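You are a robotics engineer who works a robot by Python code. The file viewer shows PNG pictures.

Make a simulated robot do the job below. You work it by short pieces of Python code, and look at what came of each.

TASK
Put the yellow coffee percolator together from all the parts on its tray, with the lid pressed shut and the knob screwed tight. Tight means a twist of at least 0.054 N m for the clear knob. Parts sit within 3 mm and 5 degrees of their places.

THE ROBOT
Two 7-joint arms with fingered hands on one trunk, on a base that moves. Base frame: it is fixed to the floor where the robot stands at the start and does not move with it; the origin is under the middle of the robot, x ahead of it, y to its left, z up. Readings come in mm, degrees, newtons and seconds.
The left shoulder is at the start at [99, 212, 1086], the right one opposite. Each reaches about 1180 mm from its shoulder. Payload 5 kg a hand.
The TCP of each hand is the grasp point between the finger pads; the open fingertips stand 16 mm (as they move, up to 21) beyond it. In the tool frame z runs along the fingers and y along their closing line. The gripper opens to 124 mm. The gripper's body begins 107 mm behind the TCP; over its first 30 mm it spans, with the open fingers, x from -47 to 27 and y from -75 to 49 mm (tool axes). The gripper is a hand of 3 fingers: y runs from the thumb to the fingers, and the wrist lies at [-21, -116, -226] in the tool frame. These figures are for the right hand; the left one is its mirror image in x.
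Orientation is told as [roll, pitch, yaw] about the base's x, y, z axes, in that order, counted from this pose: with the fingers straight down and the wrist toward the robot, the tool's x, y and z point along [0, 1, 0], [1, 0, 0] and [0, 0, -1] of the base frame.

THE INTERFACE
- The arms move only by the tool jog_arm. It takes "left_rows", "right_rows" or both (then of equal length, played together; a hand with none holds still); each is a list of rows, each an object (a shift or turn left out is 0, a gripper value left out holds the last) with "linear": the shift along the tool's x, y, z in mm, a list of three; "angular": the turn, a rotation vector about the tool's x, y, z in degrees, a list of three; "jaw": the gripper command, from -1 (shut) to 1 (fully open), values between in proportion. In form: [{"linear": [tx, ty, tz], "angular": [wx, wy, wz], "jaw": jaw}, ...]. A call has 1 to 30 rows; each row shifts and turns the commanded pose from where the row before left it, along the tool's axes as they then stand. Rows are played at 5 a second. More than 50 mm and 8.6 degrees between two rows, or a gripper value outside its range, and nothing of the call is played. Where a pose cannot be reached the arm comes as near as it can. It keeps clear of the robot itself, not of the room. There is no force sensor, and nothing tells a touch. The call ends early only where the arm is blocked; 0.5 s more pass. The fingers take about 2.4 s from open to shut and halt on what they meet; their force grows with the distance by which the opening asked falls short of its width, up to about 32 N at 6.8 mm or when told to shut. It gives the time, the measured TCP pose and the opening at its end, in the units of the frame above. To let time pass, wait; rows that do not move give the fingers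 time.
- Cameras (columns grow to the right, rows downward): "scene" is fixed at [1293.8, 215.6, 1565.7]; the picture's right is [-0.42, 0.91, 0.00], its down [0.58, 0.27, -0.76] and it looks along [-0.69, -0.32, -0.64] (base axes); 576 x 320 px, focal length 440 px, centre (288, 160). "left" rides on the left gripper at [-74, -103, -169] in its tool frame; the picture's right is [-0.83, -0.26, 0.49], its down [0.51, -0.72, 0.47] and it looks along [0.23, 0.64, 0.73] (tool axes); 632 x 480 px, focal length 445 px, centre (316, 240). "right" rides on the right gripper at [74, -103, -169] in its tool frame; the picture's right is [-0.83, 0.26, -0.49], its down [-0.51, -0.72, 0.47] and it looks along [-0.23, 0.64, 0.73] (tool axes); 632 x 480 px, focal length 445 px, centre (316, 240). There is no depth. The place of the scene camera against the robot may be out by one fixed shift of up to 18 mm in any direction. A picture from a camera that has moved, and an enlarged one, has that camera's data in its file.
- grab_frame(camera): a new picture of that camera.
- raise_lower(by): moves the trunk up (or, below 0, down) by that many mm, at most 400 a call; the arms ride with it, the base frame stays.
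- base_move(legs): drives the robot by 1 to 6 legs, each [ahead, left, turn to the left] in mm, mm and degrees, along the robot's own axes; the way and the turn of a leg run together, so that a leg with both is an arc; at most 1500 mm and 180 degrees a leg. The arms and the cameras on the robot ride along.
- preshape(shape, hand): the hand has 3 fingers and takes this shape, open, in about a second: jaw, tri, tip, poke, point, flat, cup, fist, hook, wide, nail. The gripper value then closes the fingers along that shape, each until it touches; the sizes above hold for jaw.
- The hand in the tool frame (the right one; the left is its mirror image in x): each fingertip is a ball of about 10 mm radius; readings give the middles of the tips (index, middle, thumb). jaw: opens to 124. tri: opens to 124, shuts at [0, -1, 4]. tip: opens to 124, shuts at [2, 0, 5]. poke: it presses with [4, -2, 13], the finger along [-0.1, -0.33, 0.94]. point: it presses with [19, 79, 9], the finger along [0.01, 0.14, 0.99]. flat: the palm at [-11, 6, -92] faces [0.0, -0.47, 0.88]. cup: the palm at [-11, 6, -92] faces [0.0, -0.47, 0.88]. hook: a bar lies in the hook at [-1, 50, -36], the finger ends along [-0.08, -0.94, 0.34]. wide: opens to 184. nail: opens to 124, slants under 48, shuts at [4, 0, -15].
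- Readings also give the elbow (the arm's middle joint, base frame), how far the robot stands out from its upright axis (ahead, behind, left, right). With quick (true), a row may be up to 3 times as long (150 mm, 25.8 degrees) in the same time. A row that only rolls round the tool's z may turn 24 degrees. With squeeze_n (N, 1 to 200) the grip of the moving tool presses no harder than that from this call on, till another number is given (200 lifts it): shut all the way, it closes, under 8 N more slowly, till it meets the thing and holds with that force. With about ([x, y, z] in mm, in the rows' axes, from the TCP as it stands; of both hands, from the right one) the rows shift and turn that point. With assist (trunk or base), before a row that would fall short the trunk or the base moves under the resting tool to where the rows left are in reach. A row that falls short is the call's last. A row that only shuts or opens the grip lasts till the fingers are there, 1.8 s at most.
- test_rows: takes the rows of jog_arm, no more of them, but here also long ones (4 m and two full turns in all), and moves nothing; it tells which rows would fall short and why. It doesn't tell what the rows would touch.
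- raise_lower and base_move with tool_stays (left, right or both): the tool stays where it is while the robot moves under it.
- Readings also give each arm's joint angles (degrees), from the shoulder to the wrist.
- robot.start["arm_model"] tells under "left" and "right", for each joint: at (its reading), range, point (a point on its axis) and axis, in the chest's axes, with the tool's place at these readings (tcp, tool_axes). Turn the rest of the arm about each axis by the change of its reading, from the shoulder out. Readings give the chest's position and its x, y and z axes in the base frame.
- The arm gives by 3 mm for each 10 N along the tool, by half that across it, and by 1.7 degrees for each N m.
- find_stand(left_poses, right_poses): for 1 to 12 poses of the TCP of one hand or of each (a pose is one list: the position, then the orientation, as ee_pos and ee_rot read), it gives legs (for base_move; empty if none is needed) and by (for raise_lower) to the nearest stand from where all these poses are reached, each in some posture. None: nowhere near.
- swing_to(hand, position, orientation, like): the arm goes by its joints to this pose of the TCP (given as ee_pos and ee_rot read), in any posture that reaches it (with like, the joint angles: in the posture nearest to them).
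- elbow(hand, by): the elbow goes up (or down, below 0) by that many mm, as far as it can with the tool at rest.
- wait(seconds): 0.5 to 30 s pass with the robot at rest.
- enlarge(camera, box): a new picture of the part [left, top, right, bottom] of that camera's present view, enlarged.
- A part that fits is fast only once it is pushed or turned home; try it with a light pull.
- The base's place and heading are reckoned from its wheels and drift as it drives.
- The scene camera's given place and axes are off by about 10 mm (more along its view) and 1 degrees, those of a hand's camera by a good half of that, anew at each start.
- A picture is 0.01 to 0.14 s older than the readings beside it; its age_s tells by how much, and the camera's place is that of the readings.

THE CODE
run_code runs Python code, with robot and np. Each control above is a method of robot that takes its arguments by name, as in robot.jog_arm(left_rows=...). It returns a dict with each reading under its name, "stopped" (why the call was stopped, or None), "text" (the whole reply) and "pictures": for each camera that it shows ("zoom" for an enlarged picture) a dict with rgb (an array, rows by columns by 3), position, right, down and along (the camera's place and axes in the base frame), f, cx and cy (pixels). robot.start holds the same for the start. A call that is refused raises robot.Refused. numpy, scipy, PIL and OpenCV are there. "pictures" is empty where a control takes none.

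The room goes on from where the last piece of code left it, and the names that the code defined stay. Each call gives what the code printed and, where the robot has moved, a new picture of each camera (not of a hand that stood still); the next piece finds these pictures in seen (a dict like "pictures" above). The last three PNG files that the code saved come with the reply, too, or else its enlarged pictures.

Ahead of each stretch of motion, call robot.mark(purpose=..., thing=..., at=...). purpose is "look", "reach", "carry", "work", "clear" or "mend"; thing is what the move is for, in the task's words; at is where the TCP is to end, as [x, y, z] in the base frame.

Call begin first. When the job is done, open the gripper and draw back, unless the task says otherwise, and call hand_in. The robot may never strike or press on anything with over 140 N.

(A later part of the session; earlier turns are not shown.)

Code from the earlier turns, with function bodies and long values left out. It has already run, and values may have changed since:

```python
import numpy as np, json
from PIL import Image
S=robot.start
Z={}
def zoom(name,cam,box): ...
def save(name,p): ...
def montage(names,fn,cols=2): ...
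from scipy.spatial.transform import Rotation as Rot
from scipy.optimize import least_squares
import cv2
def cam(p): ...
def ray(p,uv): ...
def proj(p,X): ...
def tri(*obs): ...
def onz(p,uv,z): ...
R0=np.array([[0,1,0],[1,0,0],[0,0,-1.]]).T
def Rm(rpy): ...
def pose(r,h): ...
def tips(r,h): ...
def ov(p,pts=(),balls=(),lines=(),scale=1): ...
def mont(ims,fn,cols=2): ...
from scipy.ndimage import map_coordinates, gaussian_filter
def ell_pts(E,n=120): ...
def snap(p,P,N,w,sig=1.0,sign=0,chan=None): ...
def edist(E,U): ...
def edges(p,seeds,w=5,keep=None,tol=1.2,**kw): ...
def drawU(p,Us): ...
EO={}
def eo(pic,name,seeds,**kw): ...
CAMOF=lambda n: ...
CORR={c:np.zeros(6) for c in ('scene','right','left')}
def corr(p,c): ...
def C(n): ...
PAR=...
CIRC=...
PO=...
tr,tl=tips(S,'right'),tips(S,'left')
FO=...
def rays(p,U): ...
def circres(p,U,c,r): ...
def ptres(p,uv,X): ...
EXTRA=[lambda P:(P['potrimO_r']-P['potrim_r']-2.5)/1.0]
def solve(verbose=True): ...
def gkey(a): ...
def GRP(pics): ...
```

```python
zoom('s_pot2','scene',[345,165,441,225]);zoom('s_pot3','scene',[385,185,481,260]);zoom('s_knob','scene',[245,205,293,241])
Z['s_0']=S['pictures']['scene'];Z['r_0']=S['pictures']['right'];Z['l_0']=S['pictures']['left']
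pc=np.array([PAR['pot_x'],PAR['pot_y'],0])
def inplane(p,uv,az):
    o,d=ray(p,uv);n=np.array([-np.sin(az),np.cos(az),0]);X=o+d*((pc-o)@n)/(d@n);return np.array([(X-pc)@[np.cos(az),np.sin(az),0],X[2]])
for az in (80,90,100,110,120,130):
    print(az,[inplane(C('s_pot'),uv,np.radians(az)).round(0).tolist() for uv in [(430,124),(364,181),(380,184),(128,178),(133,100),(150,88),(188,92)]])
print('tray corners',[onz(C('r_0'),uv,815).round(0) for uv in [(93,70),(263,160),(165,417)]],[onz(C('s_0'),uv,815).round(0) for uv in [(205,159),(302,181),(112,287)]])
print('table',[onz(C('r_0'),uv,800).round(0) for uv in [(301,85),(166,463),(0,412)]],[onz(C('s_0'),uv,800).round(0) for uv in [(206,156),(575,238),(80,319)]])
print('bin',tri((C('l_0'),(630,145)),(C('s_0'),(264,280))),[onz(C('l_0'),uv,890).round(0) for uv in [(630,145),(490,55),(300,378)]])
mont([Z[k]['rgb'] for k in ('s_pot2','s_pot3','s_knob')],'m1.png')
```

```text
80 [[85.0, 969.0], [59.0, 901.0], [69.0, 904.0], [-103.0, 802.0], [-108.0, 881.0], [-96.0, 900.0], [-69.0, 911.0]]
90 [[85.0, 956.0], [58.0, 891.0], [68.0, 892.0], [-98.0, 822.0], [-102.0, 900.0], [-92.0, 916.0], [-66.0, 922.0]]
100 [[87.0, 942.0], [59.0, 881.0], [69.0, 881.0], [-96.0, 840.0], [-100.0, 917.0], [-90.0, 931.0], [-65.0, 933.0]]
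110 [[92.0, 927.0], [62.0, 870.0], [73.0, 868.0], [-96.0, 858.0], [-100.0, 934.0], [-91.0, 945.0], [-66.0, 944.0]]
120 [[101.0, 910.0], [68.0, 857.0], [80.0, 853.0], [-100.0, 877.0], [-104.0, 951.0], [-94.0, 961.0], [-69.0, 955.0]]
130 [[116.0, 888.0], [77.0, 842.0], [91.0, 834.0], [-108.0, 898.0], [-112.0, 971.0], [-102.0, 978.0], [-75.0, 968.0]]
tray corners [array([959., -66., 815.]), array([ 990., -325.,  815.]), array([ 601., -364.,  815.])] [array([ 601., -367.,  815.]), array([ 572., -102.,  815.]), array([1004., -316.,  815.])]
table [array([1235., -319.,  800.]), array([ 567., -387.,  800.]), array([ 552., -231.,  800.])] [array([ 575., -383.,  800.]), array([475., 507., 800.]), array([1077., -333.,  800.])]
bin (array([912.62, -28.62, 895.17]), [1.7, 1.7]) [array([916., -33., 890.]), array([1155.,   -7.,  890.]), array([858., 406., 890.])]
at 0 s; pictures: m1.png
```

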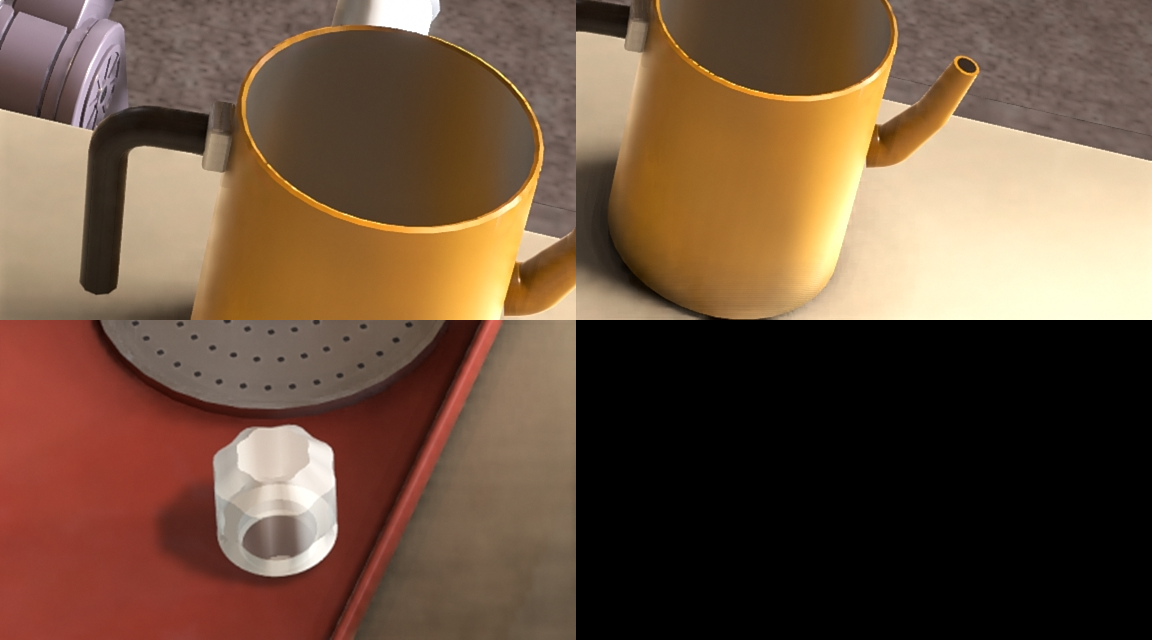

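```python
from scipy.interpolate import CubicSpline, PchipInterpolator
from scipy.spatial.transform import Slerp
CMD={h:list(pose(S,h)) for h in ('left','right')};JAW={'left':1.,'right':1.}
LAST=S
def jw(gap): return float(np.clip(gap/62-1,-1,1))
def torows(p0,Ra,poses,jaws=None):
    rows=[];p,R=np.array(p0,float),Ra
    for i,(q,Q) in enumerate(poses):
        r={'linear':(R.T@(q-p)).round(3).tolist(),'angular':np.degrees(Rot.from_matrix(R.T@Q).as_rotvec()).round(4).tolist()}
        if jaws is not None and jaws[i] is not None: r['jaw']=round(float(jaws[i]),4)
        rows.append(r);p,R=q,Q
    return rows
def path(h,way,R1=None,v=40,w=7,n=None,rot_by=1.0,start=None):
    p0,Ra=start or CMD[h];R1=Ra if R1 is None else R1
    W=np.array([p0]+[np.array(x,float) for x in way]);d=np.r_[0,np.cumsum(np.maximum(np.linalg.norm(np.diff(W,axis=0),axis=1),1e-3))]
    sp=PchipInterpolator(d,W);D=sp(np.linspace(0,d[-1],400));L=np.r_[0,np.cumsum(np.linalg.norm(np.diff(D,axis=0),axis=1)+1e-9)]
    rv=Rot.from_matrix(Ra.T@R1).as_rotvec();ang=np.degrees(np.linalg.norm(rv))/rot_by
    def prof(n):
        k=np.arange(n)+.5;m=min(3,n/3);s=np.minimum(1,np.minimum(k,n-k)/max(m,.5));return np.cumsum(s)/s.sum()
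    if n is None:
        n=1
        while np.diff(np.r_[0,prof(n)]).max()*max(L[-1]/v,ang/w)>1: n+=1
    s=prof(n)
    return [(np.array([np.interp(t*L[-1],L,D[:,k]) for k in range(3)]),Ra@Rot.from_rotvec(rv*min(1,t/rot_by)).as_matrix()) for t in s]
def Y(a): return Rm([0,0,a])
def test(h,poses,start=None):
    r=robot.test_rows(**{h+'_rows':torows(*(start or CMD[h]),poses)});print(r['text']);return r
A=np.array
for yaw in (0,20,40):
    print('yaw',yaw)
    test('right',[(A([908,-131,1000.]),Y(yaw)),(A([908,-131,940.]),Y(yaw)),(A([908,-131,1060.]),Y(yaw)),(A([720,50,1125.]),Y(yaw)),(A([639,160,1120.]),Y(yaw)),(A([639,160,940.]),Y(yaw)),(A([639,160,1020.]),Y(yaw)),(A([736,-292,1000.]),Y(yaw)),(A([736,-292,855.]),Y(yaw)),(A([659,-153,820.]),Y(yaw)),(A([916,-263,820.]),Y(yaw))])
def RL(az,tilt):
    a,t=np.radians(az),np.radians(tilt);z=-A([np.cos(a)*np.cos(t),np.sin(a)*np.cos(t),np.sin(t)]);y=A([np.sin(a),-np.cos(a),0]);return np.c_[np.cross(y,z),y,z]
u=A([np.cos(np.radians(103)),np.sin(np.radians(103)),0])
for tilt in (15,25):
    print(RL(103,tilt));test('left',path('left',[pc+u*190+[0,0,1030],pc+u*145+[0,0,930]],RL(103,tilt))+[(pc+u*80+[0,0,910],RL(103,tilt))])
```

```text
yaw 0
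every row is in reach
right fingertips at the last pose, as now bent (base frame): [[987.0, -254.0, 817.0], [988.0, -279.0, 816.0], [844.0, -263.0, 818.0]]
yaw 20
every row is in reach
right fingertips at the last pose, as now bent (base frame): [[980.0, -231.0, 817.0], [989.0, -254.0, 816.0], [849.0, -288.0, 818.0]]
yaw 40
right hand would fall short: row 1, 2, 3, 8, 9, 11 (row 1: joint 7 at its end (1 is at the shoulder); short by 29.0 mm and 3.0 degrees; another posture of the arm reaches the last pose; with assist the robot looks for a place from which the rows are in reach)
right fingertips at the last pose, as now bent (base frame): [[965.0, -211.0, 817.0], [982.0, -229.0, 816.0], [861.0, -310.0, 819.0]]
[[-0.06  0.97  0.22]
 [ 0.25  0.22 -0.94]
 [-0.97  0.   -0.26]]
every row is in reach
left fingertips at the last pose, as now bent (base frame): [[691.0, 246.0, 919.0], [690.0, 252.0, 894.0], [551.0, 218.0, 911.0]]
[[-0.1   0.97  0.2 ]
 [ 0.41  0.22 -0.88]
 [-0.91  0.   -0.42]]
every row is in reach
left fingertips at the last pose, as now bent (base frame): [[691.0, 245.0, 918.0], [689.0, 255.0, 894.0], [551.0, 219.0, 910.0]]
at 0 s; pictures: scene
```

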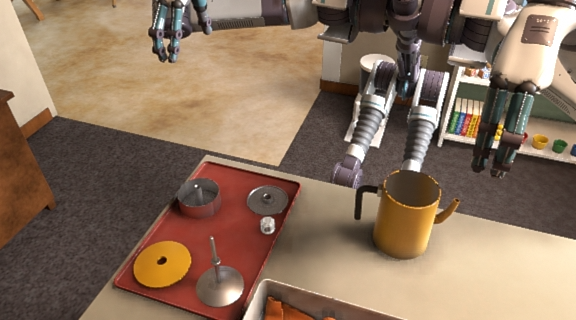

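```python
MOUNT={'right':(A([73.7,-103.,-169.]),A([[-0.830,0.262,-0.4925],[-0.5068,-0.7225,0.4704],[-0.2325,0.640,0.7323]])),'left':(A([-73.7,-103.,-169.]),A([[-0.830,-0.262,0.4925],[0.5068,-0.7225,0.4704],[0.2325,0.640,0.7323]]))}
def vcam(h,p,R,rgb=None):
    o,M=MOUNT[h];Mb=M@R.T;return corr(dict(position=p+R@o,right=Mb[0],down=Mb[1],along=Mb[2],f=445.1,cx=316.,cy=240.,rgb=S['pictures'][h]['rgb'] if rgb is None else rgb),CORR[h])
def circ(c,r,n=60,R=np.eye(3)):
    s=np.linspace(0,2*np.pi,n,endpoint=False);return A(c,float)+np.c_[r*np.cos(s),r*np.sin(s),0*s]@R.T
def seg(a,b,n=20): return np.linspace(A(a,float),A(b,float),n)
pot=[circ(pc+[0,0,956],55),circ(pc+[0,0,800],55),seg(pc+[0,0,950],pc+[0,0,1050]),seg(pc+u*60+[0,0,878],pc+u*88+[0,0,937])]
ims=[]
for r_,z_,t_ in ((145,930,20),(130,930,30),(130,960,25)):
    ims.append(ov(vcam('left',pc+u*r_+[0,0,z_],RL(103,t_)),lines=pot));print(vcam('left',pc+u*r_+[0,0,z_],RL(103,t_))['position'])
ims.append(ov(vcam('right',A([908,-131,985.]),Y(10)),lines=[circ([908,-131,805],47),seg([908,-131,820],[908,-131,951]),circ([916,-263,812],57),circ([740,-111,830],15)]))
ims.append(ov(vcam('right',A([639,160,1110.]),Y(10)),lines=pot))
ims.append(ov(vcam('right',A([639,160,1020.]),Y(10)),lines=pot))
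mont(ims,'m1.png',cols=3)
```

```text
[ 473.38  404.55 1054.87]
[ 482.08  366.87 1075.64]
[ 479.31  378.84 1095.77]
at 0 s; pictures: m1.png
```

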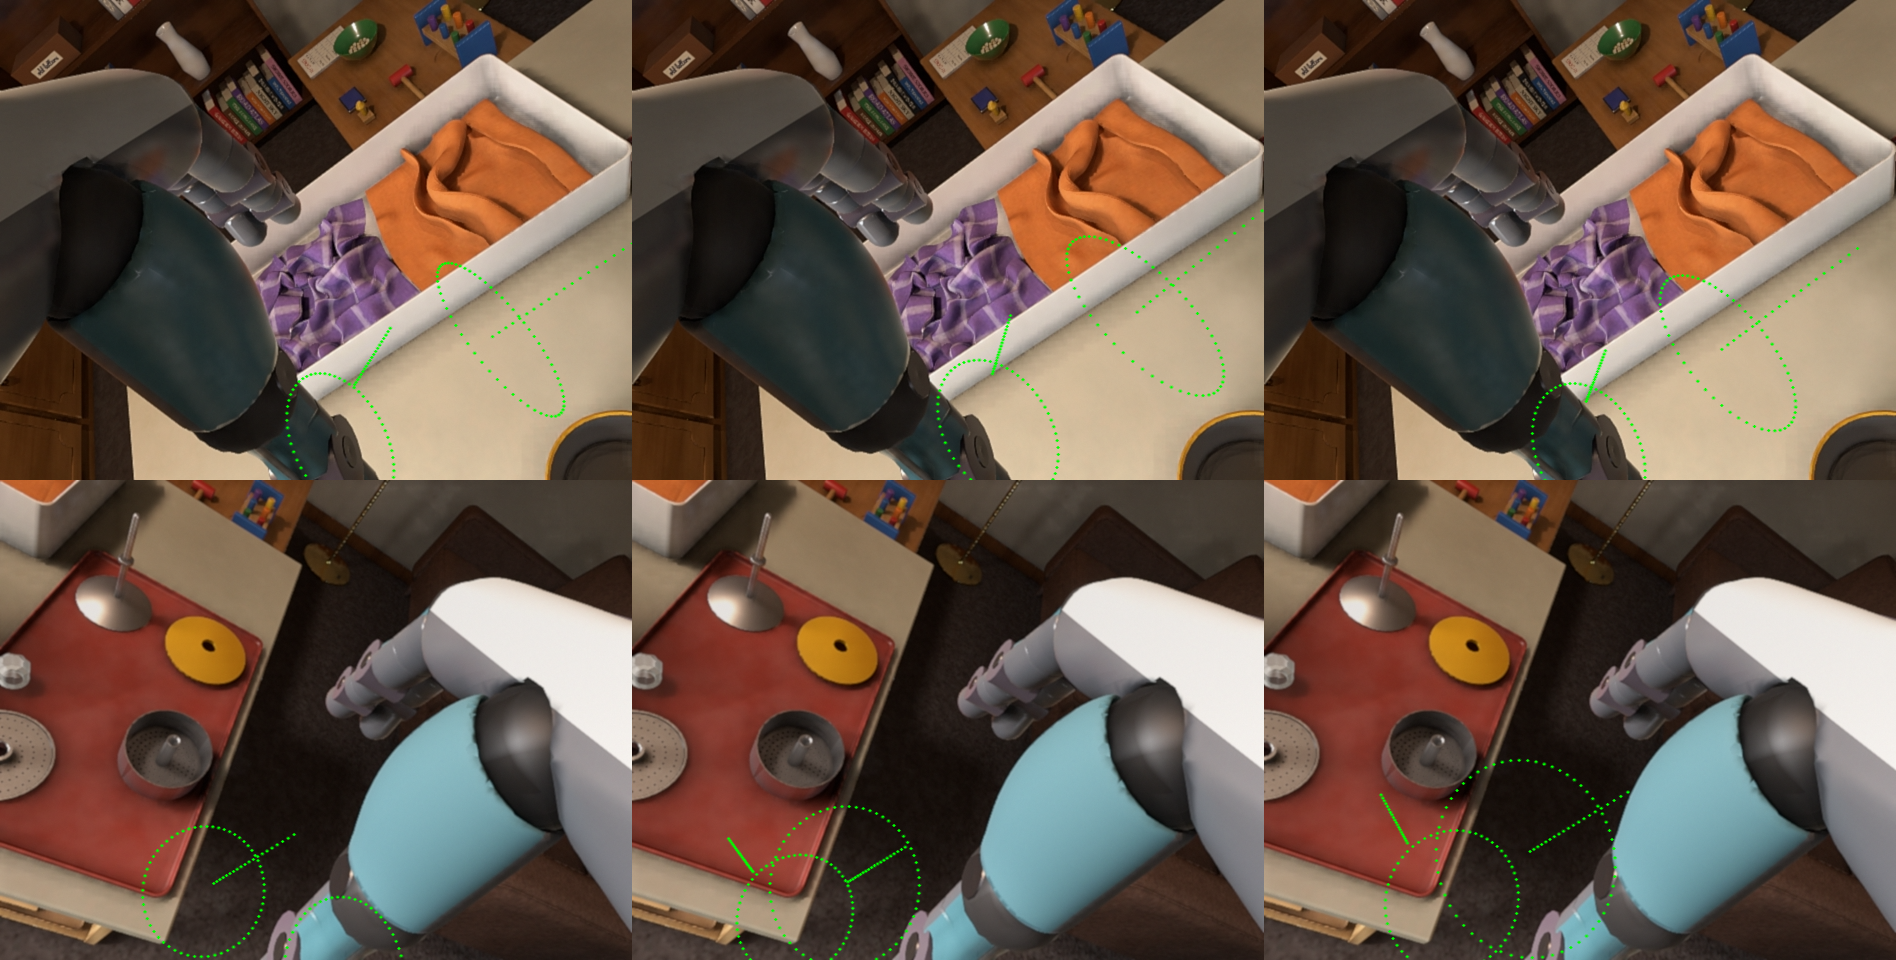

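```python
def rep(r,hs=('left','right')):
    for h in hs:
        p,R=pose(r,h);e=np.degrees(Rot.from_matrix(R@CMD[h][1].T).as_rotvec())
        print(h,'pos',p,'rot',r[h+'_ee_rot'],'err',p-CMD[h][0],e,'gap',r[h+'_finger_gap'],'tips',r[h+'_fingertips'],'q',r[h+'_joint angles'])
    print('t',r['t'],'stopped',r['stopped'],'chest',r['chest position'])
def go(right=None,left=None,rj=None,lj=None,quiet=False,**kw):
    global LAST
    n=max(len(right or []),len(left or []));a={}
    for h,ps,j in (('right',right,rj),('left',left,lj)):
        if not ps: continue
        ps=list(ps)+[ps[-1]]*(n-len(ps))
        if j is not None and np.isscalar(j): j=list(np.linspace(JAW[h],j,n+1)[1:])
        if j is not None: j=list(j)+[None]*(n-len(j))
        a[h]=(torows(*CMD[h],ps,j),ps[-1],j)
    r=robot.jog_arm(**{h+'_rows':v[0] for h,v in a.items()},**kw)
    for h,v in a.items():
        CMD[h]=list(v[1])
        if v[2] is not None: JAW[h]=[x for x in v[2] if x is not None][-1]
    LAST=r
    if not quiet: rep(r,list(a))
    if r['stopped']: print(r['text'])
    return r
LS=pc+u*150+[0,0,935]
Lp=path('left',[pc+u*190+[20,0,1050],LS],RL(103,20))
Rp=path('right',[[860,-168,1035],[908,-131.4,985]],Y(10),n=len(Lp))
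print(len(Lp));t=robot.test_rows(left_rows=torows(*CMD['left'],Lp),right_rows=torows(*CMD['right'],Rp));print(t['text'])
if 'every row' in t['text']:
    robot.mark(purpose='reach',thing='pump stem (left hand: beside the percolator)',at=[908,-131.4,985])
    r=go(right=Rp,left=Lp,rj=jw(44));print(r['text'])
```

```text
14
every row is in reach
left fingertips at the last pose, as now bent (base frame): [[676.0, 314.0, 943.0], [674.0, 322.0, 919.0], [535.0, 287.0, 936.0]]
right fingertips at the last pose, as now bent (base frame): [[977.0, -111.0, 981.0], [982.0, -135.0, 980.0], [838.0, -144.0, 983.0]]
right pos [ 907.7 -133.4  984.3] rot [0.0, 0.1, 10.1] err [-0.3 -2.  -0.7] [-0.02  0.1   0.1 ] gap 45.5 tips [[7.8, 29.9, 5.9], [-14.7, 30.6, 4.0], [0.0, -33.4, 2.9]] q [115.3, 33.9, -57.5, 88.1, -123.2, 85.8, -145.4]
left pos [604.2 305.7 935. ] rot [-70.3, 0.2, 12.7] err [-1.18 -0.47  0.  ] [-0.34  0.13 -0.3 ] gap 123.5 tips [[-8.6, 70.8, 4.3], [16.2, 70.7, 4.6], [-0.2, -71.5, 2.2]] q [109.2, 99.1, -88.2, 130.1, 149.2, -7.0, 9.3]
t 3.4 stopped None chest [82.7, -0.8, 1096.8]
t: 3.4
left_ee_pos: [604.2, 305.7, 935.0]
left_ee_rot: [-70.3, 0.2, 12.7]
left_finger_gap: 123.5
left_shape: jaw
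left_fingertips: [[-8.6, 70.8, 4.3], [16.2, 70.7, 4.6], [-0.2, -71.5, 2.2]]
left_joint angles: [109.2, 99.1, -88.2, 130.1, 149.2, -7.0, 9.3]
left_elbow: [60.9, 689.8, 1096.7]
right_ee_pos: [907.7, -133.4, 984.3]
right_ee_rot: [0.0, 0.1, 10.1]
right_finger_gap: 45.5
right_shape: jaw
right_fingertips: [[7.8, 29.9, 5.9], [-14.7, 30.6, 4.0], [0.0, -33.4, 2.9]]
right_joint angles: [115.3, 33.9, -57.5, 88.1, -123.2, 85.8, -145.4]
right_elbow: [510.6, -455.7, 1027.6]
left joints allow a turn about the tool's z of: [0.0, 0.0]
right joints allow a turn about the tool's z of: [140.0, -20.0]
trunk travel left (down, up): [-275.0, 288.0]
robot x, y, heading: [1.4, -3.3, 0.0]
stands out: [990.0, 297.0, 769.0, 550.0]
chest position: [82.7, -0.8, 1096.8]
chest axes: [[0.8067, -0.0001, -0.5909], [0.0001, 1.0, -0.0001], [0.5909, 0.0, 0.8067]]
at 3 s; pictures: scene, right, left
```

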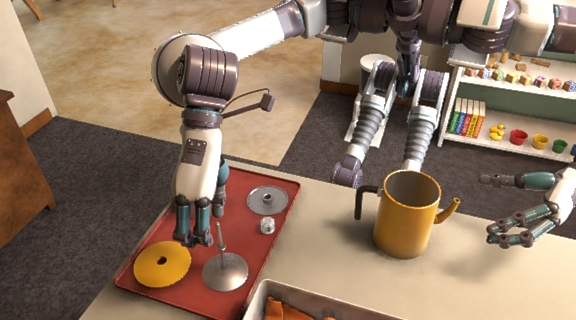

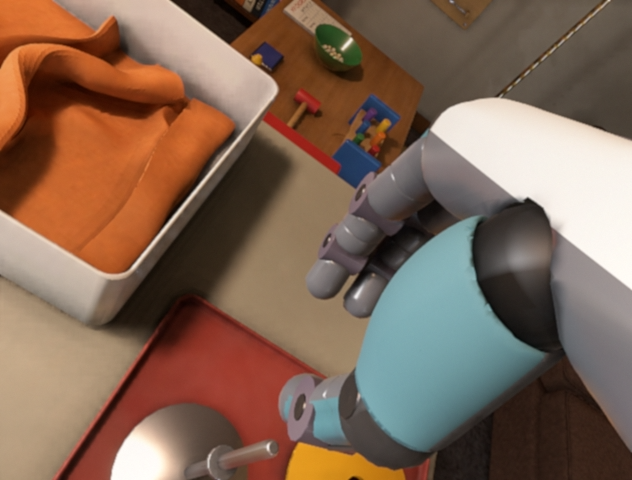

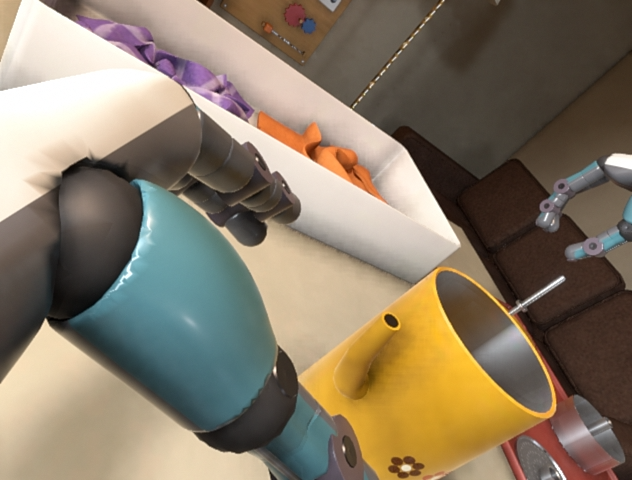

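```python
Z['s_1']=seen['scene'];Z['r_1']=seen['right'];Z['l_1']=seen['left'];R1=LAST
zoom('s_stem1','scene',[175,215,275,300]);zoom('r_stem1','right',[100,380,320,480]);zoom('l_stem1','left',[490,190,632,330]);zoom('l_pot1','left',[410,255,590,430]);zoom('l_tray1','left',[500,380,632,480]);zoom('l_sp1','left',[310,295,430,410])
mont([Z[k]['rgb'] for k in ('s_stem1','r_stem1','l_stem1','l_pot1','l_tray1','l_sp1')],'m1.png',cols=3)
d=np.abs(Z['s_1']['rgb'].astype(int)-Z['s_0']['rgb'].astype(int)).clip(0,80)*3
Image.fromarray(cv2.resize(d.astype(np.uint8),None,fx=2,fy=2)).save('m2.png')
```

```text
at 4 s; pictures: m1.png, m2.png
```

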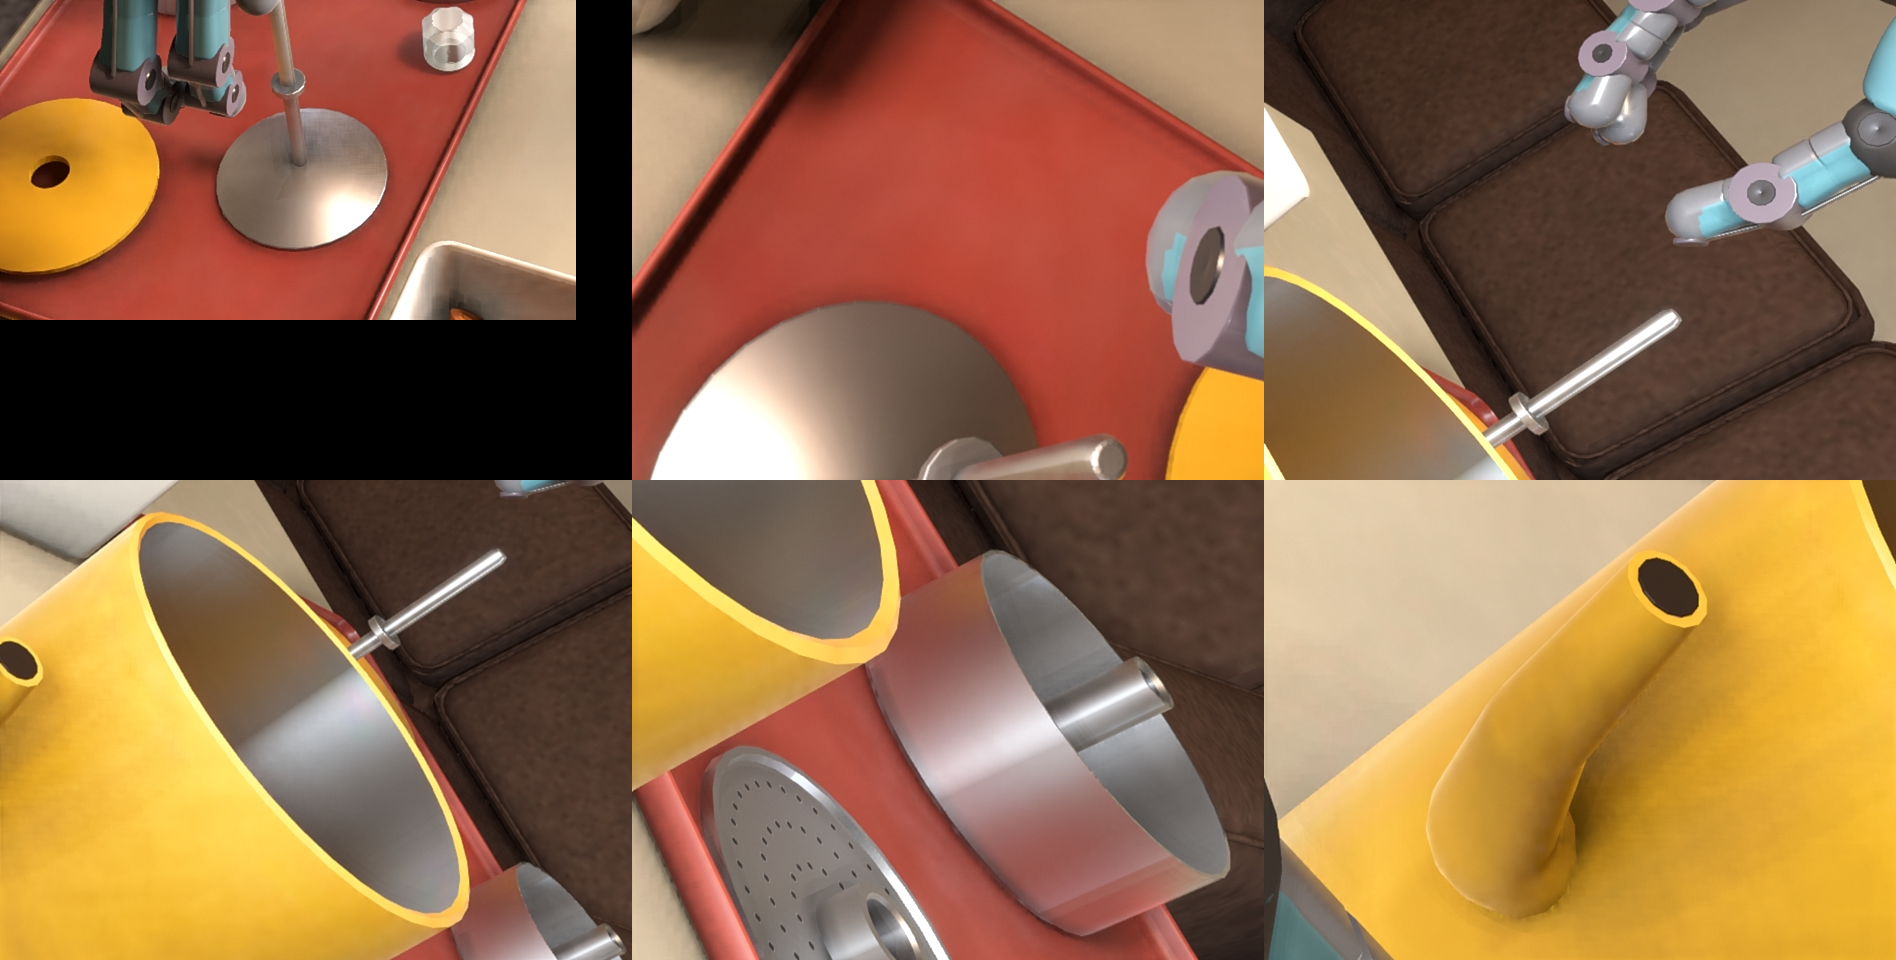

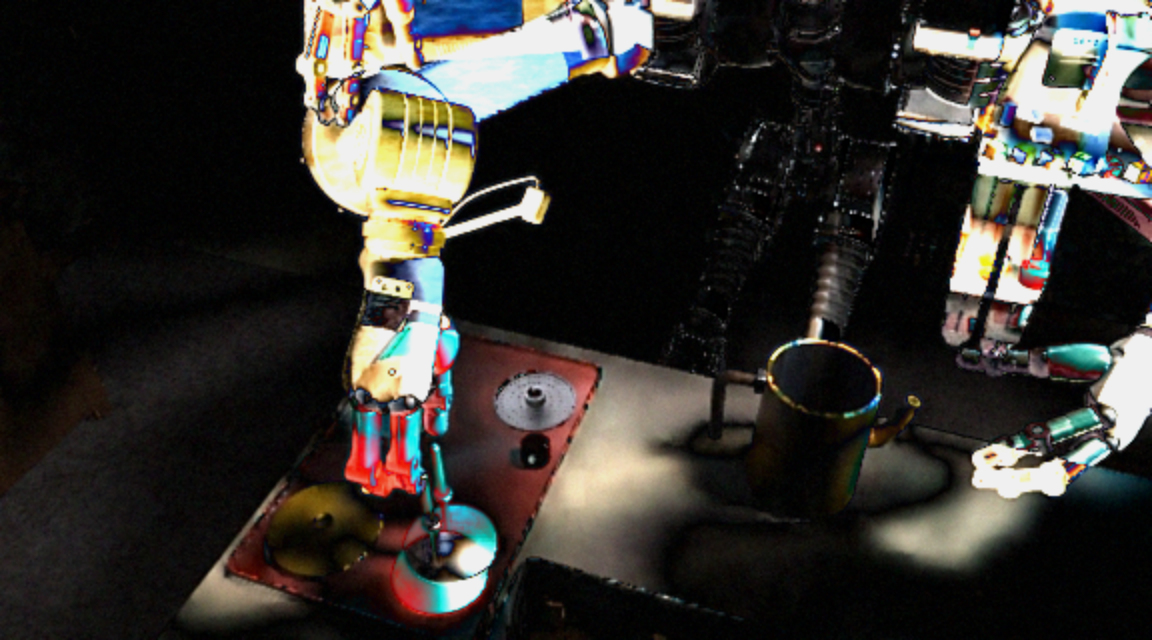

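```python
def eo3(pic,name,w=4,keep=None,add=False,**kw):
    ob,z,rr=CIRC[name];eo(pic,name,proj(C(pic),circ([PAR[ob+'_x'],PAR[ob+'_y'],PAR[z]],PAR[rr],24)),w=w,keep=keep,**kw)
PAR.update(stem2_x=868,stem2_y=-130);CIRC['stembase2']=('stem2','stembase_z','stembase_r')
eo('s_stem1','stembase2',[(216,185),(240,133),(315,108),(368,130),(387,170),(362,225),(295,249),(235,226)])
eo('r_stem1','stembase2',[(20,470),(55,400),(120,340),(230,301),(330,330),(395,405),(408,450)],w=6,keep=lambda U:U[:,1]<440)
PO+=[('l_stem1',(412,318),'stem2','stemtop_z'),('r_stem1',(476,458),'stem2','stemtop_z'),('l_stem1',(268,411),'stem2','collar_z'),('s_stem1',(288,80),'stem2','collar_z'),('l_tray1',(523,205),'bas','tube_z')]
eo('l_pot1','potrimI',[(139,70),(160,43),(230,82),(345,185),(430,310),(457,395),(435,432),(340,372),(230,260),(160,150)],w=4,chan=(1,.5,-1.5))
CIRC['potrimI']=('pot','potrim_z','potrimI_r');PAR['potrimI_r']=53.
eo('s_pot2','potrimI',[(245,100),(280,50),(365,29),(480,65),(539,150),(500,207),(415,227),(295,185)],w=3,chan=(1,.5,-1.5),sign=1)
del EO[('s_pot','potrim')]; del PAR['potrim_r']; EXTRA[:]=[lambda P:(P['potrimO_r']-P['potrimI_r']-3)/1.0]
eo('l_tray1','basrim',[(349,85),(365,70),(410,100),(490,190),(570,300),(597,375),(585,397),(520,360),(430,260),(370,160)],w=4)
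t1=tips(R1,'right');FO+=[('l_stem1',(424,216),t1[2],1.2),('l_stem1',(328,104),t1[0],1.5)]
solve()
mont([drawU(Z[k],[v for (a,b),v in EO.items() if a==k]) for k in ('s_stem1','r_stem1','l_pot1','s_pot2','l_tray1')]+[ov(C('l_stem1'),balls=[(t,10) for t in t1])],'m1.png',cols=3)
```

```text
s_stem1 stembase2 118 [302.1 178.3] [138.3 172.9]
r_stem1 stembase2 43 [206.6 541.7] [397.7 494.2]
l_pot1 potrimI 115 [300.4 237.4] [145.6 484.8]
s_pot2 potrimI 104 [391.4 127.9] [190.4 295.2]
l_tray1 basrim 94 [472.2 232.4] [ 92.2 397.9]
scene [-13.15  11.91   1.58   0.09   0.13  -0.44] +- [2.23 1.73 1.44 0.11 0.13 0.08]
right [ 0.04 -1.4  -2.7   0.4   0.1   0.05] +- [0.82 0.98 1.1  0.15 0.12 0.12]
left [ 0.43  5.77  2.45  0.18 -0.48 -0.24] +- [0.91 1.1  1.54 0.14 0.12 0.12]
stem_x 907.8±0.8; stem_y -132.4±0.7; lid_x 915.4±0.8; lid_y -264.6±0.8; bas_x 734.8±0.7; bas_y -293.0±0.7; knob_x 739.4±0.9; knob_y -111.8±0.7; spr_x 658.5±0.8; spr_y -153.4±0.6; pot_x 639.9±0.8; pot_y 160.9±0.6; stembase_z 806.0±1.0; stembase_r 47.0±0.1; lid_z 813.0±1.0; lid_r 57.7±0.1; lidhole_z 822.1±0.9; lidhole_r 10.8±0.1; basrim_z 845.5±0.8; basrim_r 47.6±0.1; spr_z 807.2±0.9; spr_r 48.8±0.2; potrim_z 955.1±0.7; potrimO_r 54.9±0.6; stemtop_z 952.3±0.7; collar_z 886.4±0.8; stemfoot_z 818.9±1.1; tube_z 861.8±0.9; knobtop_z 836.9±1.1; hub_z 818.7±1.2; stem2_x 850.8±0.7; stem2_y -146.2±0.7; potrimI_r 52.2±0.2
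cost 49.83278115216535
[('s_stem', 'stembase', 0.16), ('r_stem', 'stembase', 0.15), ('s_lid', 'lid', 0.42), ('r_lid', 'lid', 0.33), ('s_lid', 'lidhole', 0.15), ('r_lid', 'lidhole', 0.21), ('s_bas', 'basrim', 0.28), ('r_bas', 'basrim', 0.18), ('s_spr', 'spr', 0.35), ('l_pot', 'potrimO', 0.06), ('r_spr', 'spr', 0.13), ('s_stem1', 'stembase2', 0.16), ('r_stem1', 'stembase2', 0.1), ('l_pot1', 'potrimI', 0.23), ('s_pot2', 'potrimI', 0.32), ('l_tray1', 'basrim', 0.2), ('s_stem', 'stemtop_z', [-0.2, -0.5]), ('r_stem', 'stemtop_z', [1.0, 0.1]), ('s_stem', 'collar_z', [-0.2, 0.0]), ('r_stem', 'collar_z', [-0.3, -0.5]), ('s_stem', 'stemfoot_z', [0.6, -0.5]), ('r_stem', 'stemfoot_z', [-0.9, 0.1]), ('s_bas', 'tube_z', [-0.5, 0.3]), ('r_bas', 'tube_z', [0.5, 0.5]), ('s_spr', 'knobtop_z', [0.3, -0.0]), ('r_knob', 'knobtop_z', [0.2, 0.0]), ('s_spr', 'hub_z', [0.1, -0.0]), ('l_stem1', 'stemtop_z', [-0.8, -0.7]), ('r_stem1', 'stemtop_z', [-0.2, 0.9]), ('l_stem1', 'collar_z', [-0.0, 0.2]), ('s_stem1', 'collar_z', [-0.1, 0.3]), ('l_tray1', 'tube_z', [-0.3, -1.2]), ('s_rh', 'tip', [-0.5, 1.4]), ('s_rh', 'tip', [-0.1, 1.0]), ('s_rh', 'tip', [-1.7, -0.0]), ('s_lh', 'tip', [-0.8, 1.3]), ('s_lh', 'tip', [0.2, -0.3]), ('r_f', 'tip', [-0.4, -0.9]), ('r_f', 'tip', [-0.7, -1.3]), ('l_f', 'tip', [0.1, -0.2]), ('l_f', 'tip', [-0.4, 0.0]), ('l_stem1', 'tip', [4.1, 1.8]), ('l_stem1', 'tip', [-0.8, 1.6])]
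at 4 s; pictures: m1.png
```

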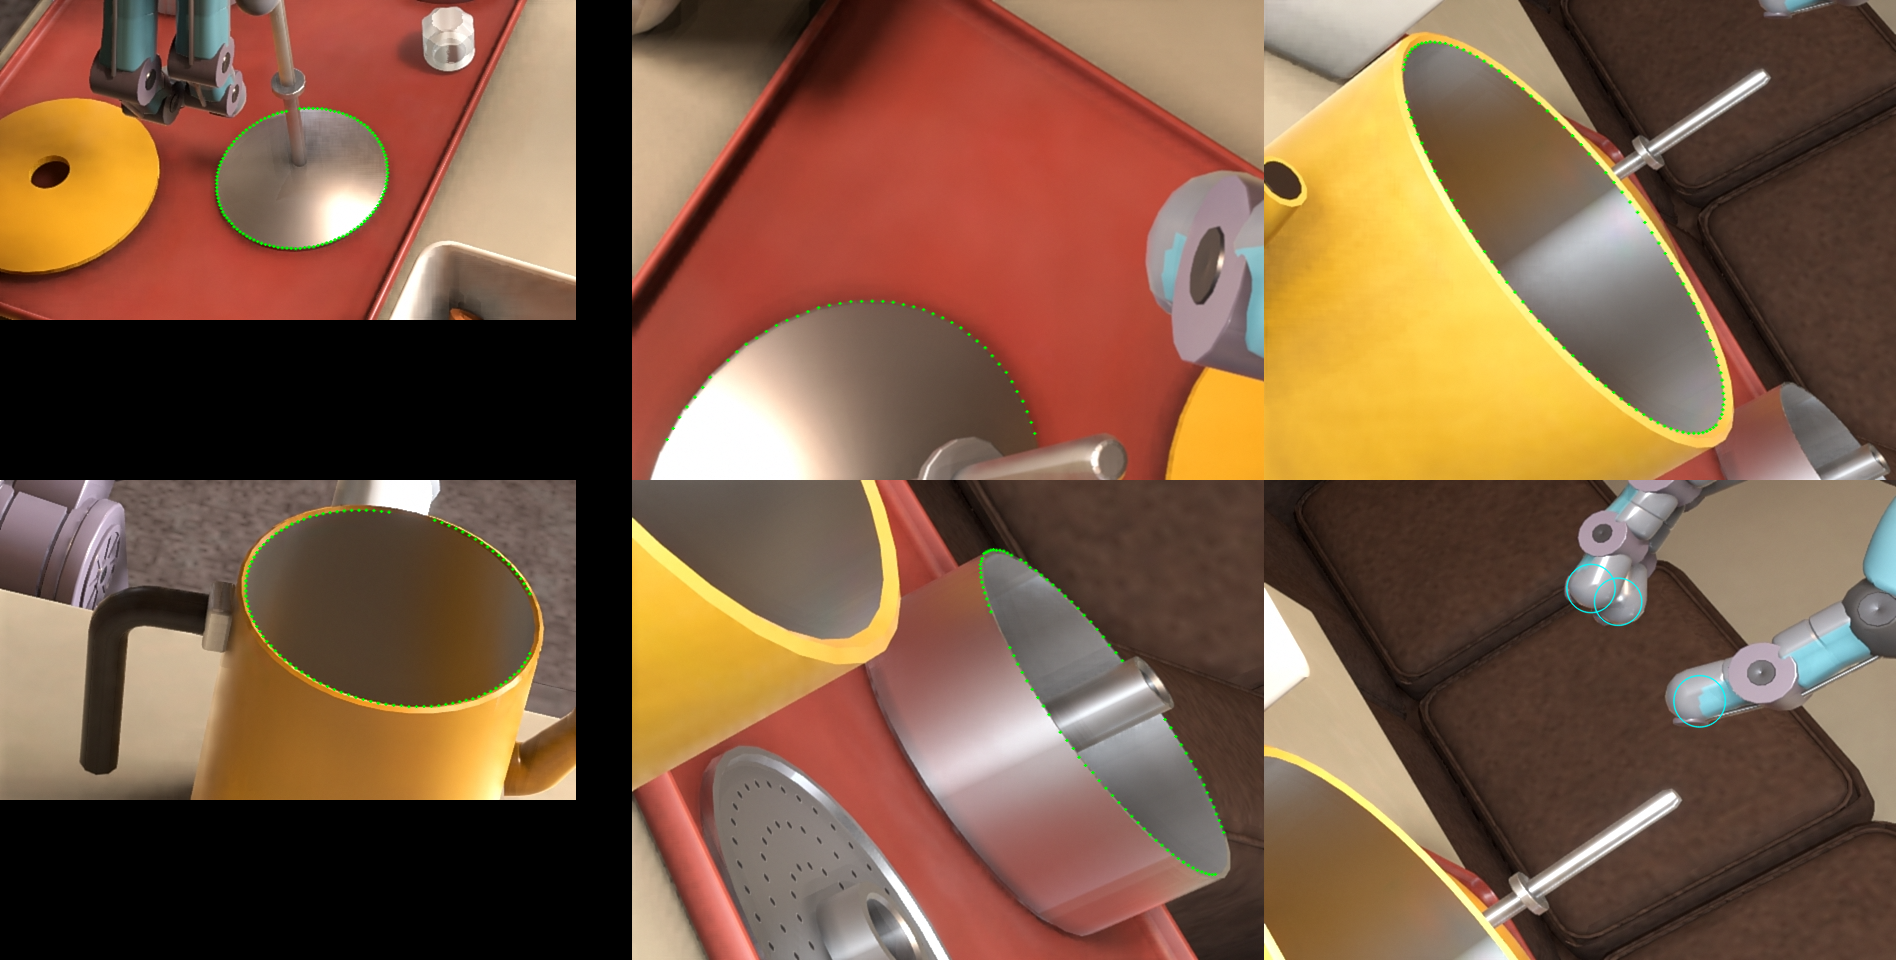

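```python
FO=[f for f in FO if not (f[0]=='l_stem1' and f[1]==(424,216)) and not (f[0]=='s_rh' and f[1]==(367,141))]
solve(False)
def sync(h,a=1.0):
    p,R=pose(LAST,h);CMD[h][0]=CMD[h][0]+a*(p-CMD[h][0]);CMD[h][1]=Rot.from_rotvec(a*Rot.from_matrix(R@CMD[h][1].T).as_rotvec()).as_matrix()@CMD[h][1]
sync('right');sync('left')
def tcp_for(xy,off,R,z):
    p=A([xy[0],xy[1],0.])-R@A([off[0],off[1],0.]);p[2]=z;return p
G=tcp_for((PAR['stem2_x'],PAR['stem2_y']),(-3,1),Y(10),944)
robot.mark(purpose='reach',thing='pump stem',at=G.tolist())
r=go(right=path('right',[G+[14,3,36],G+[2,0,22],G],Y(10),v=22),rj=jw(34))
```

```text
scene [-12.77  11.86   1.06   0.16   0.16  -0.44] +- [2.24 1.77 1.48 0.12 0.14 0.09]
right [ 0.02 -1.63 -1.42  0.35  0.13  0.03] +- [0.83 0.98 1.18 0.16 0.12 0.12]
left [ 0.18  5.36  3.36  0.23 -0.41 -0.18] +- [0.92 1.1  1.56 0.14 0.12 0.12]
stem_x 908.9±0.8; stem_y -132.0±0.7; lid_x 916.6±0.9; lid_y -264.2±0.9; bas_x 736.0±0.8; bas_y -292.7±0.7; knob_x 740.5±0.9; knob_y -111.4±0.7; spr_x 659.7±0.8; spr_y -153.1±0.6; pot_x 640.9±0.9; pot_y 161.3±0.6; stembase_z 805.4±1.1; stembase_r 47.0±0.1; lid_z 812.4±1.1; lid_r 57.7±0.1; lidhole_z 821.5±1.1; lidhole_r 10.8±0.1; basrim_z 844.8±1.0; basrim_r 47.6±0.1; spr_z 806.5±1.0; spr_r 48.9±0.2; potrim_z 954.6±0.7; potrimO_r 54.9±0.6; stemtop_z 951.6±0.8; collar_z 885.8±0.9; stemfoot_z 818.4±1.2; tube_z 861.1±1.0; knobtop_z 836.3±1.1; hub_z 817.9±1.3; stem2_x 852.0±0.8; stem2_y -145.7±0.7; potrimI_r 52.1±0.2
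cost 39.443026101394985
right pos [ 850.6 -141.2  945.3] rot [-0.2, -0.1, 10.1] err [0.13 1.76 1.3 ] [-0.18 -0.13  0.1 ] gap 30.8 tips [[8.4, 17.9, 2.6], [-15.5, 22.1, 3.0], [1.2, -12.3, -0.5]] q [110.6, 39.8, -57.7, 100.0, -124.2, 85.7, -139.6]
t 5.3 stopped None chest [82.6, -0.7, 1096.8]
at 5 s; pictures: scene, right
```

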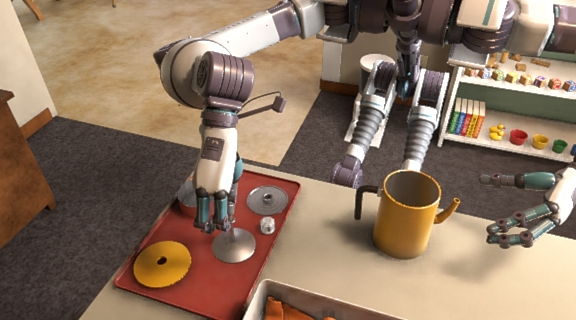

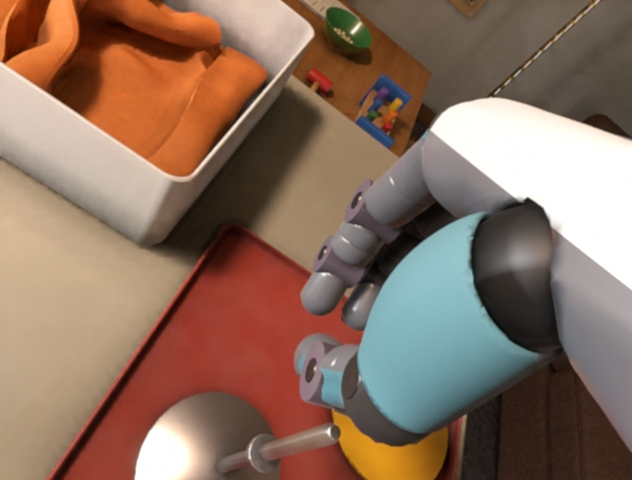

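```python
R2=LAST;Z['s_2']=seen['scene'];Z['r_2']=seen['right'];Z['r_2a']=LAST['pictures'].get('right')
print(LAST['text'])
g=robot.grab_frame(camera='left');Z['l_2']=g['pictures']['left'];print(g['text'])
zoom('s_stem2','scene',[180,185,280,275]);zoom('r_stem2','right',[120,360,350,480]);zoom('l_stem2','left',[500,210,632,370]);zoom('r_f2','right',[270,250,400,420])
mont([Z[k]['rgb'] for k in ('s_stem2','r_stem2','l_stem2','r_f2','l_2')]+([Z['r_2a']['rgb']] if Z['r_2a'] else []),'m1.png',cols=3)
```

```text
t: 5.3
left_ee_pos: [604.1, 305.8, 935.1]
left_ee_rot: [-70.2, 0.2, 12.9]
left_finger_gap: 123.5
left_shape: jaw
left_fingertips: [[-8.6, 70.8, 4.3], [16.2, 70.7, 4.6], [-0.2, -71.5, 2.2]]
left_joint angles: [109.0, 99.2, -88.0, 130.0, 149.1, -7.0, 9.5]
left_elbow: [60.9, 689.8, 1096.7]
right_ee_pos: [850.6, -141.2, 945.3]
right_ee_rot: [-0.2, -0.1, 10.1]
right_finger_gap: 30.8
right_shape: jaw
right_fingertips: [[8.4, 17.9, 2.6], [-15.5, 22.1, 3.0], [1.2, -12.3, -0.5]]
right_joint angles: [110.6, 39.8, -57.7, 100.0, -124.2, 85.7, -139.6]
right_elbow: [475.3, -493.1, 997.6]
right joints allow a turn about the tool's z of: [320.0, -30.0]
trunk travel left (down, up): [-275.0, 288.0]
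robot x, y, heading: [1.4, -3.3, 0.0]
stands out: [927.0, 297.0, 769.0, 590.0]
chest position: [82.6, -0.7, 1096.8]
chest axes: [[0.8068, 0.0, -0.5908], [0.0, 1.0, 0.0], [0.5908, 0.0, 0.8068]]
taken
at 5 s; pictures: m1.png
```

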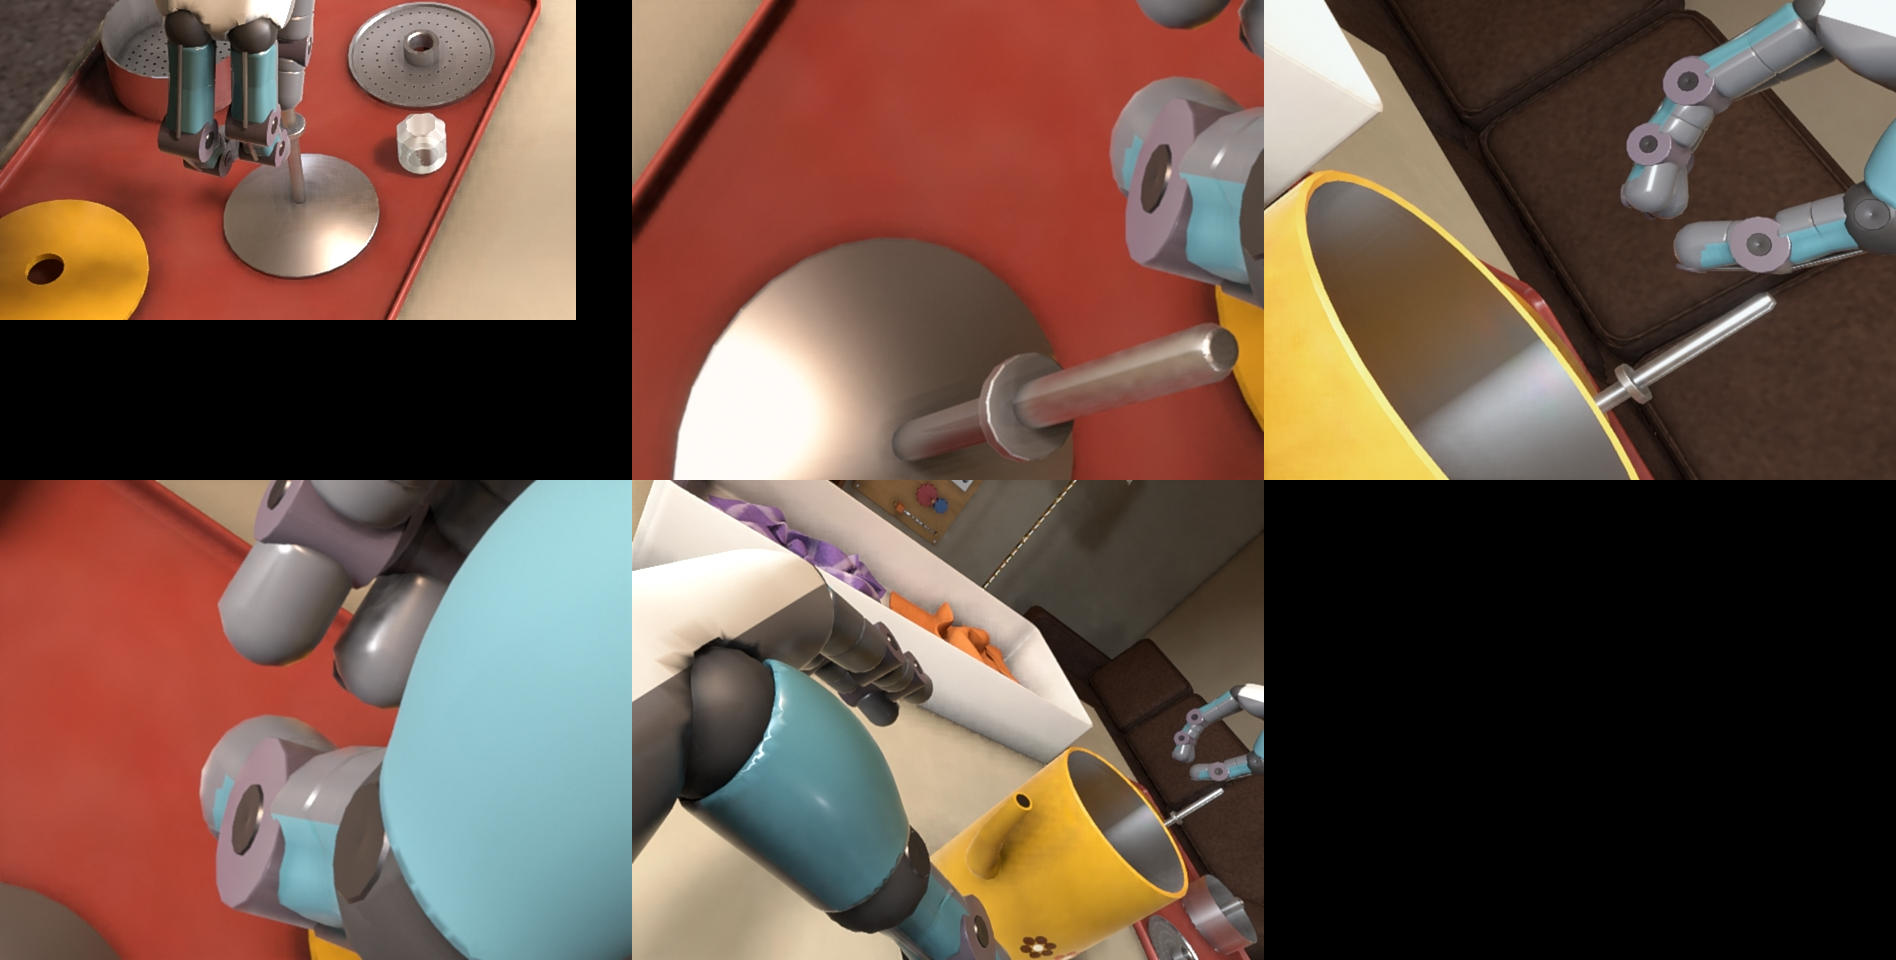

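```python
print('stem top',tri((C('l_stem2'),(507,300)),(C('r_stem2'),(587,351))),'collar',tri((C('l_stem2'),(372,382)),(C('r_stem2'),(402,404))),'foot',tri((C('s_stem2'),(299,198)),(C('r_stem2'),(277,443))))
a=ov(C('l_stem2'),balls=[(t,10) for t in tips(R2,'right')]);b=ov(C('r_f2'),balls=[(t,10) for t in tips(R2,'right')])
r=robot.wait(seconds=1.0);LAST=r;rep(r,['right'])
zoom('l_stem2b','left',[500,210,632,370]);zoom('r_stem2b','right',[120,360,350,480])
mont([a,b,Z['l_stem2b']['rgb'],Z['r_stem2b']['rgb']],'m1.png')
```

```text
stem top (array([ 810.04, -159.35,  951.54]), [0.0, 0.0]) collar (array([ 810.54, -159.48,  885.09]), [0.2, 0.2]) foot (array([ 809.26, -159.21,  818.66]), [0.0, 0.0])
right pos [ 850.8 -141.2  945.3] rot [-0.2, -0.1, 10.1] err [0.33 1.76 1.3 ] [-0.18 -0.13  0.1 ] gap 32.8 tips [[8.2, 25.7, 4.9], [-15.6, 26.3, 5.9], [-0.1, -28.7, 4.2]] q [110.6, 39.8, -57.7, 100.0, -124.1, 85.7, -139.6]
t 6.3 stopped None chest [82.7, -0.8, 1096.8]
at 6 s; pictures: scene, m1.png
```

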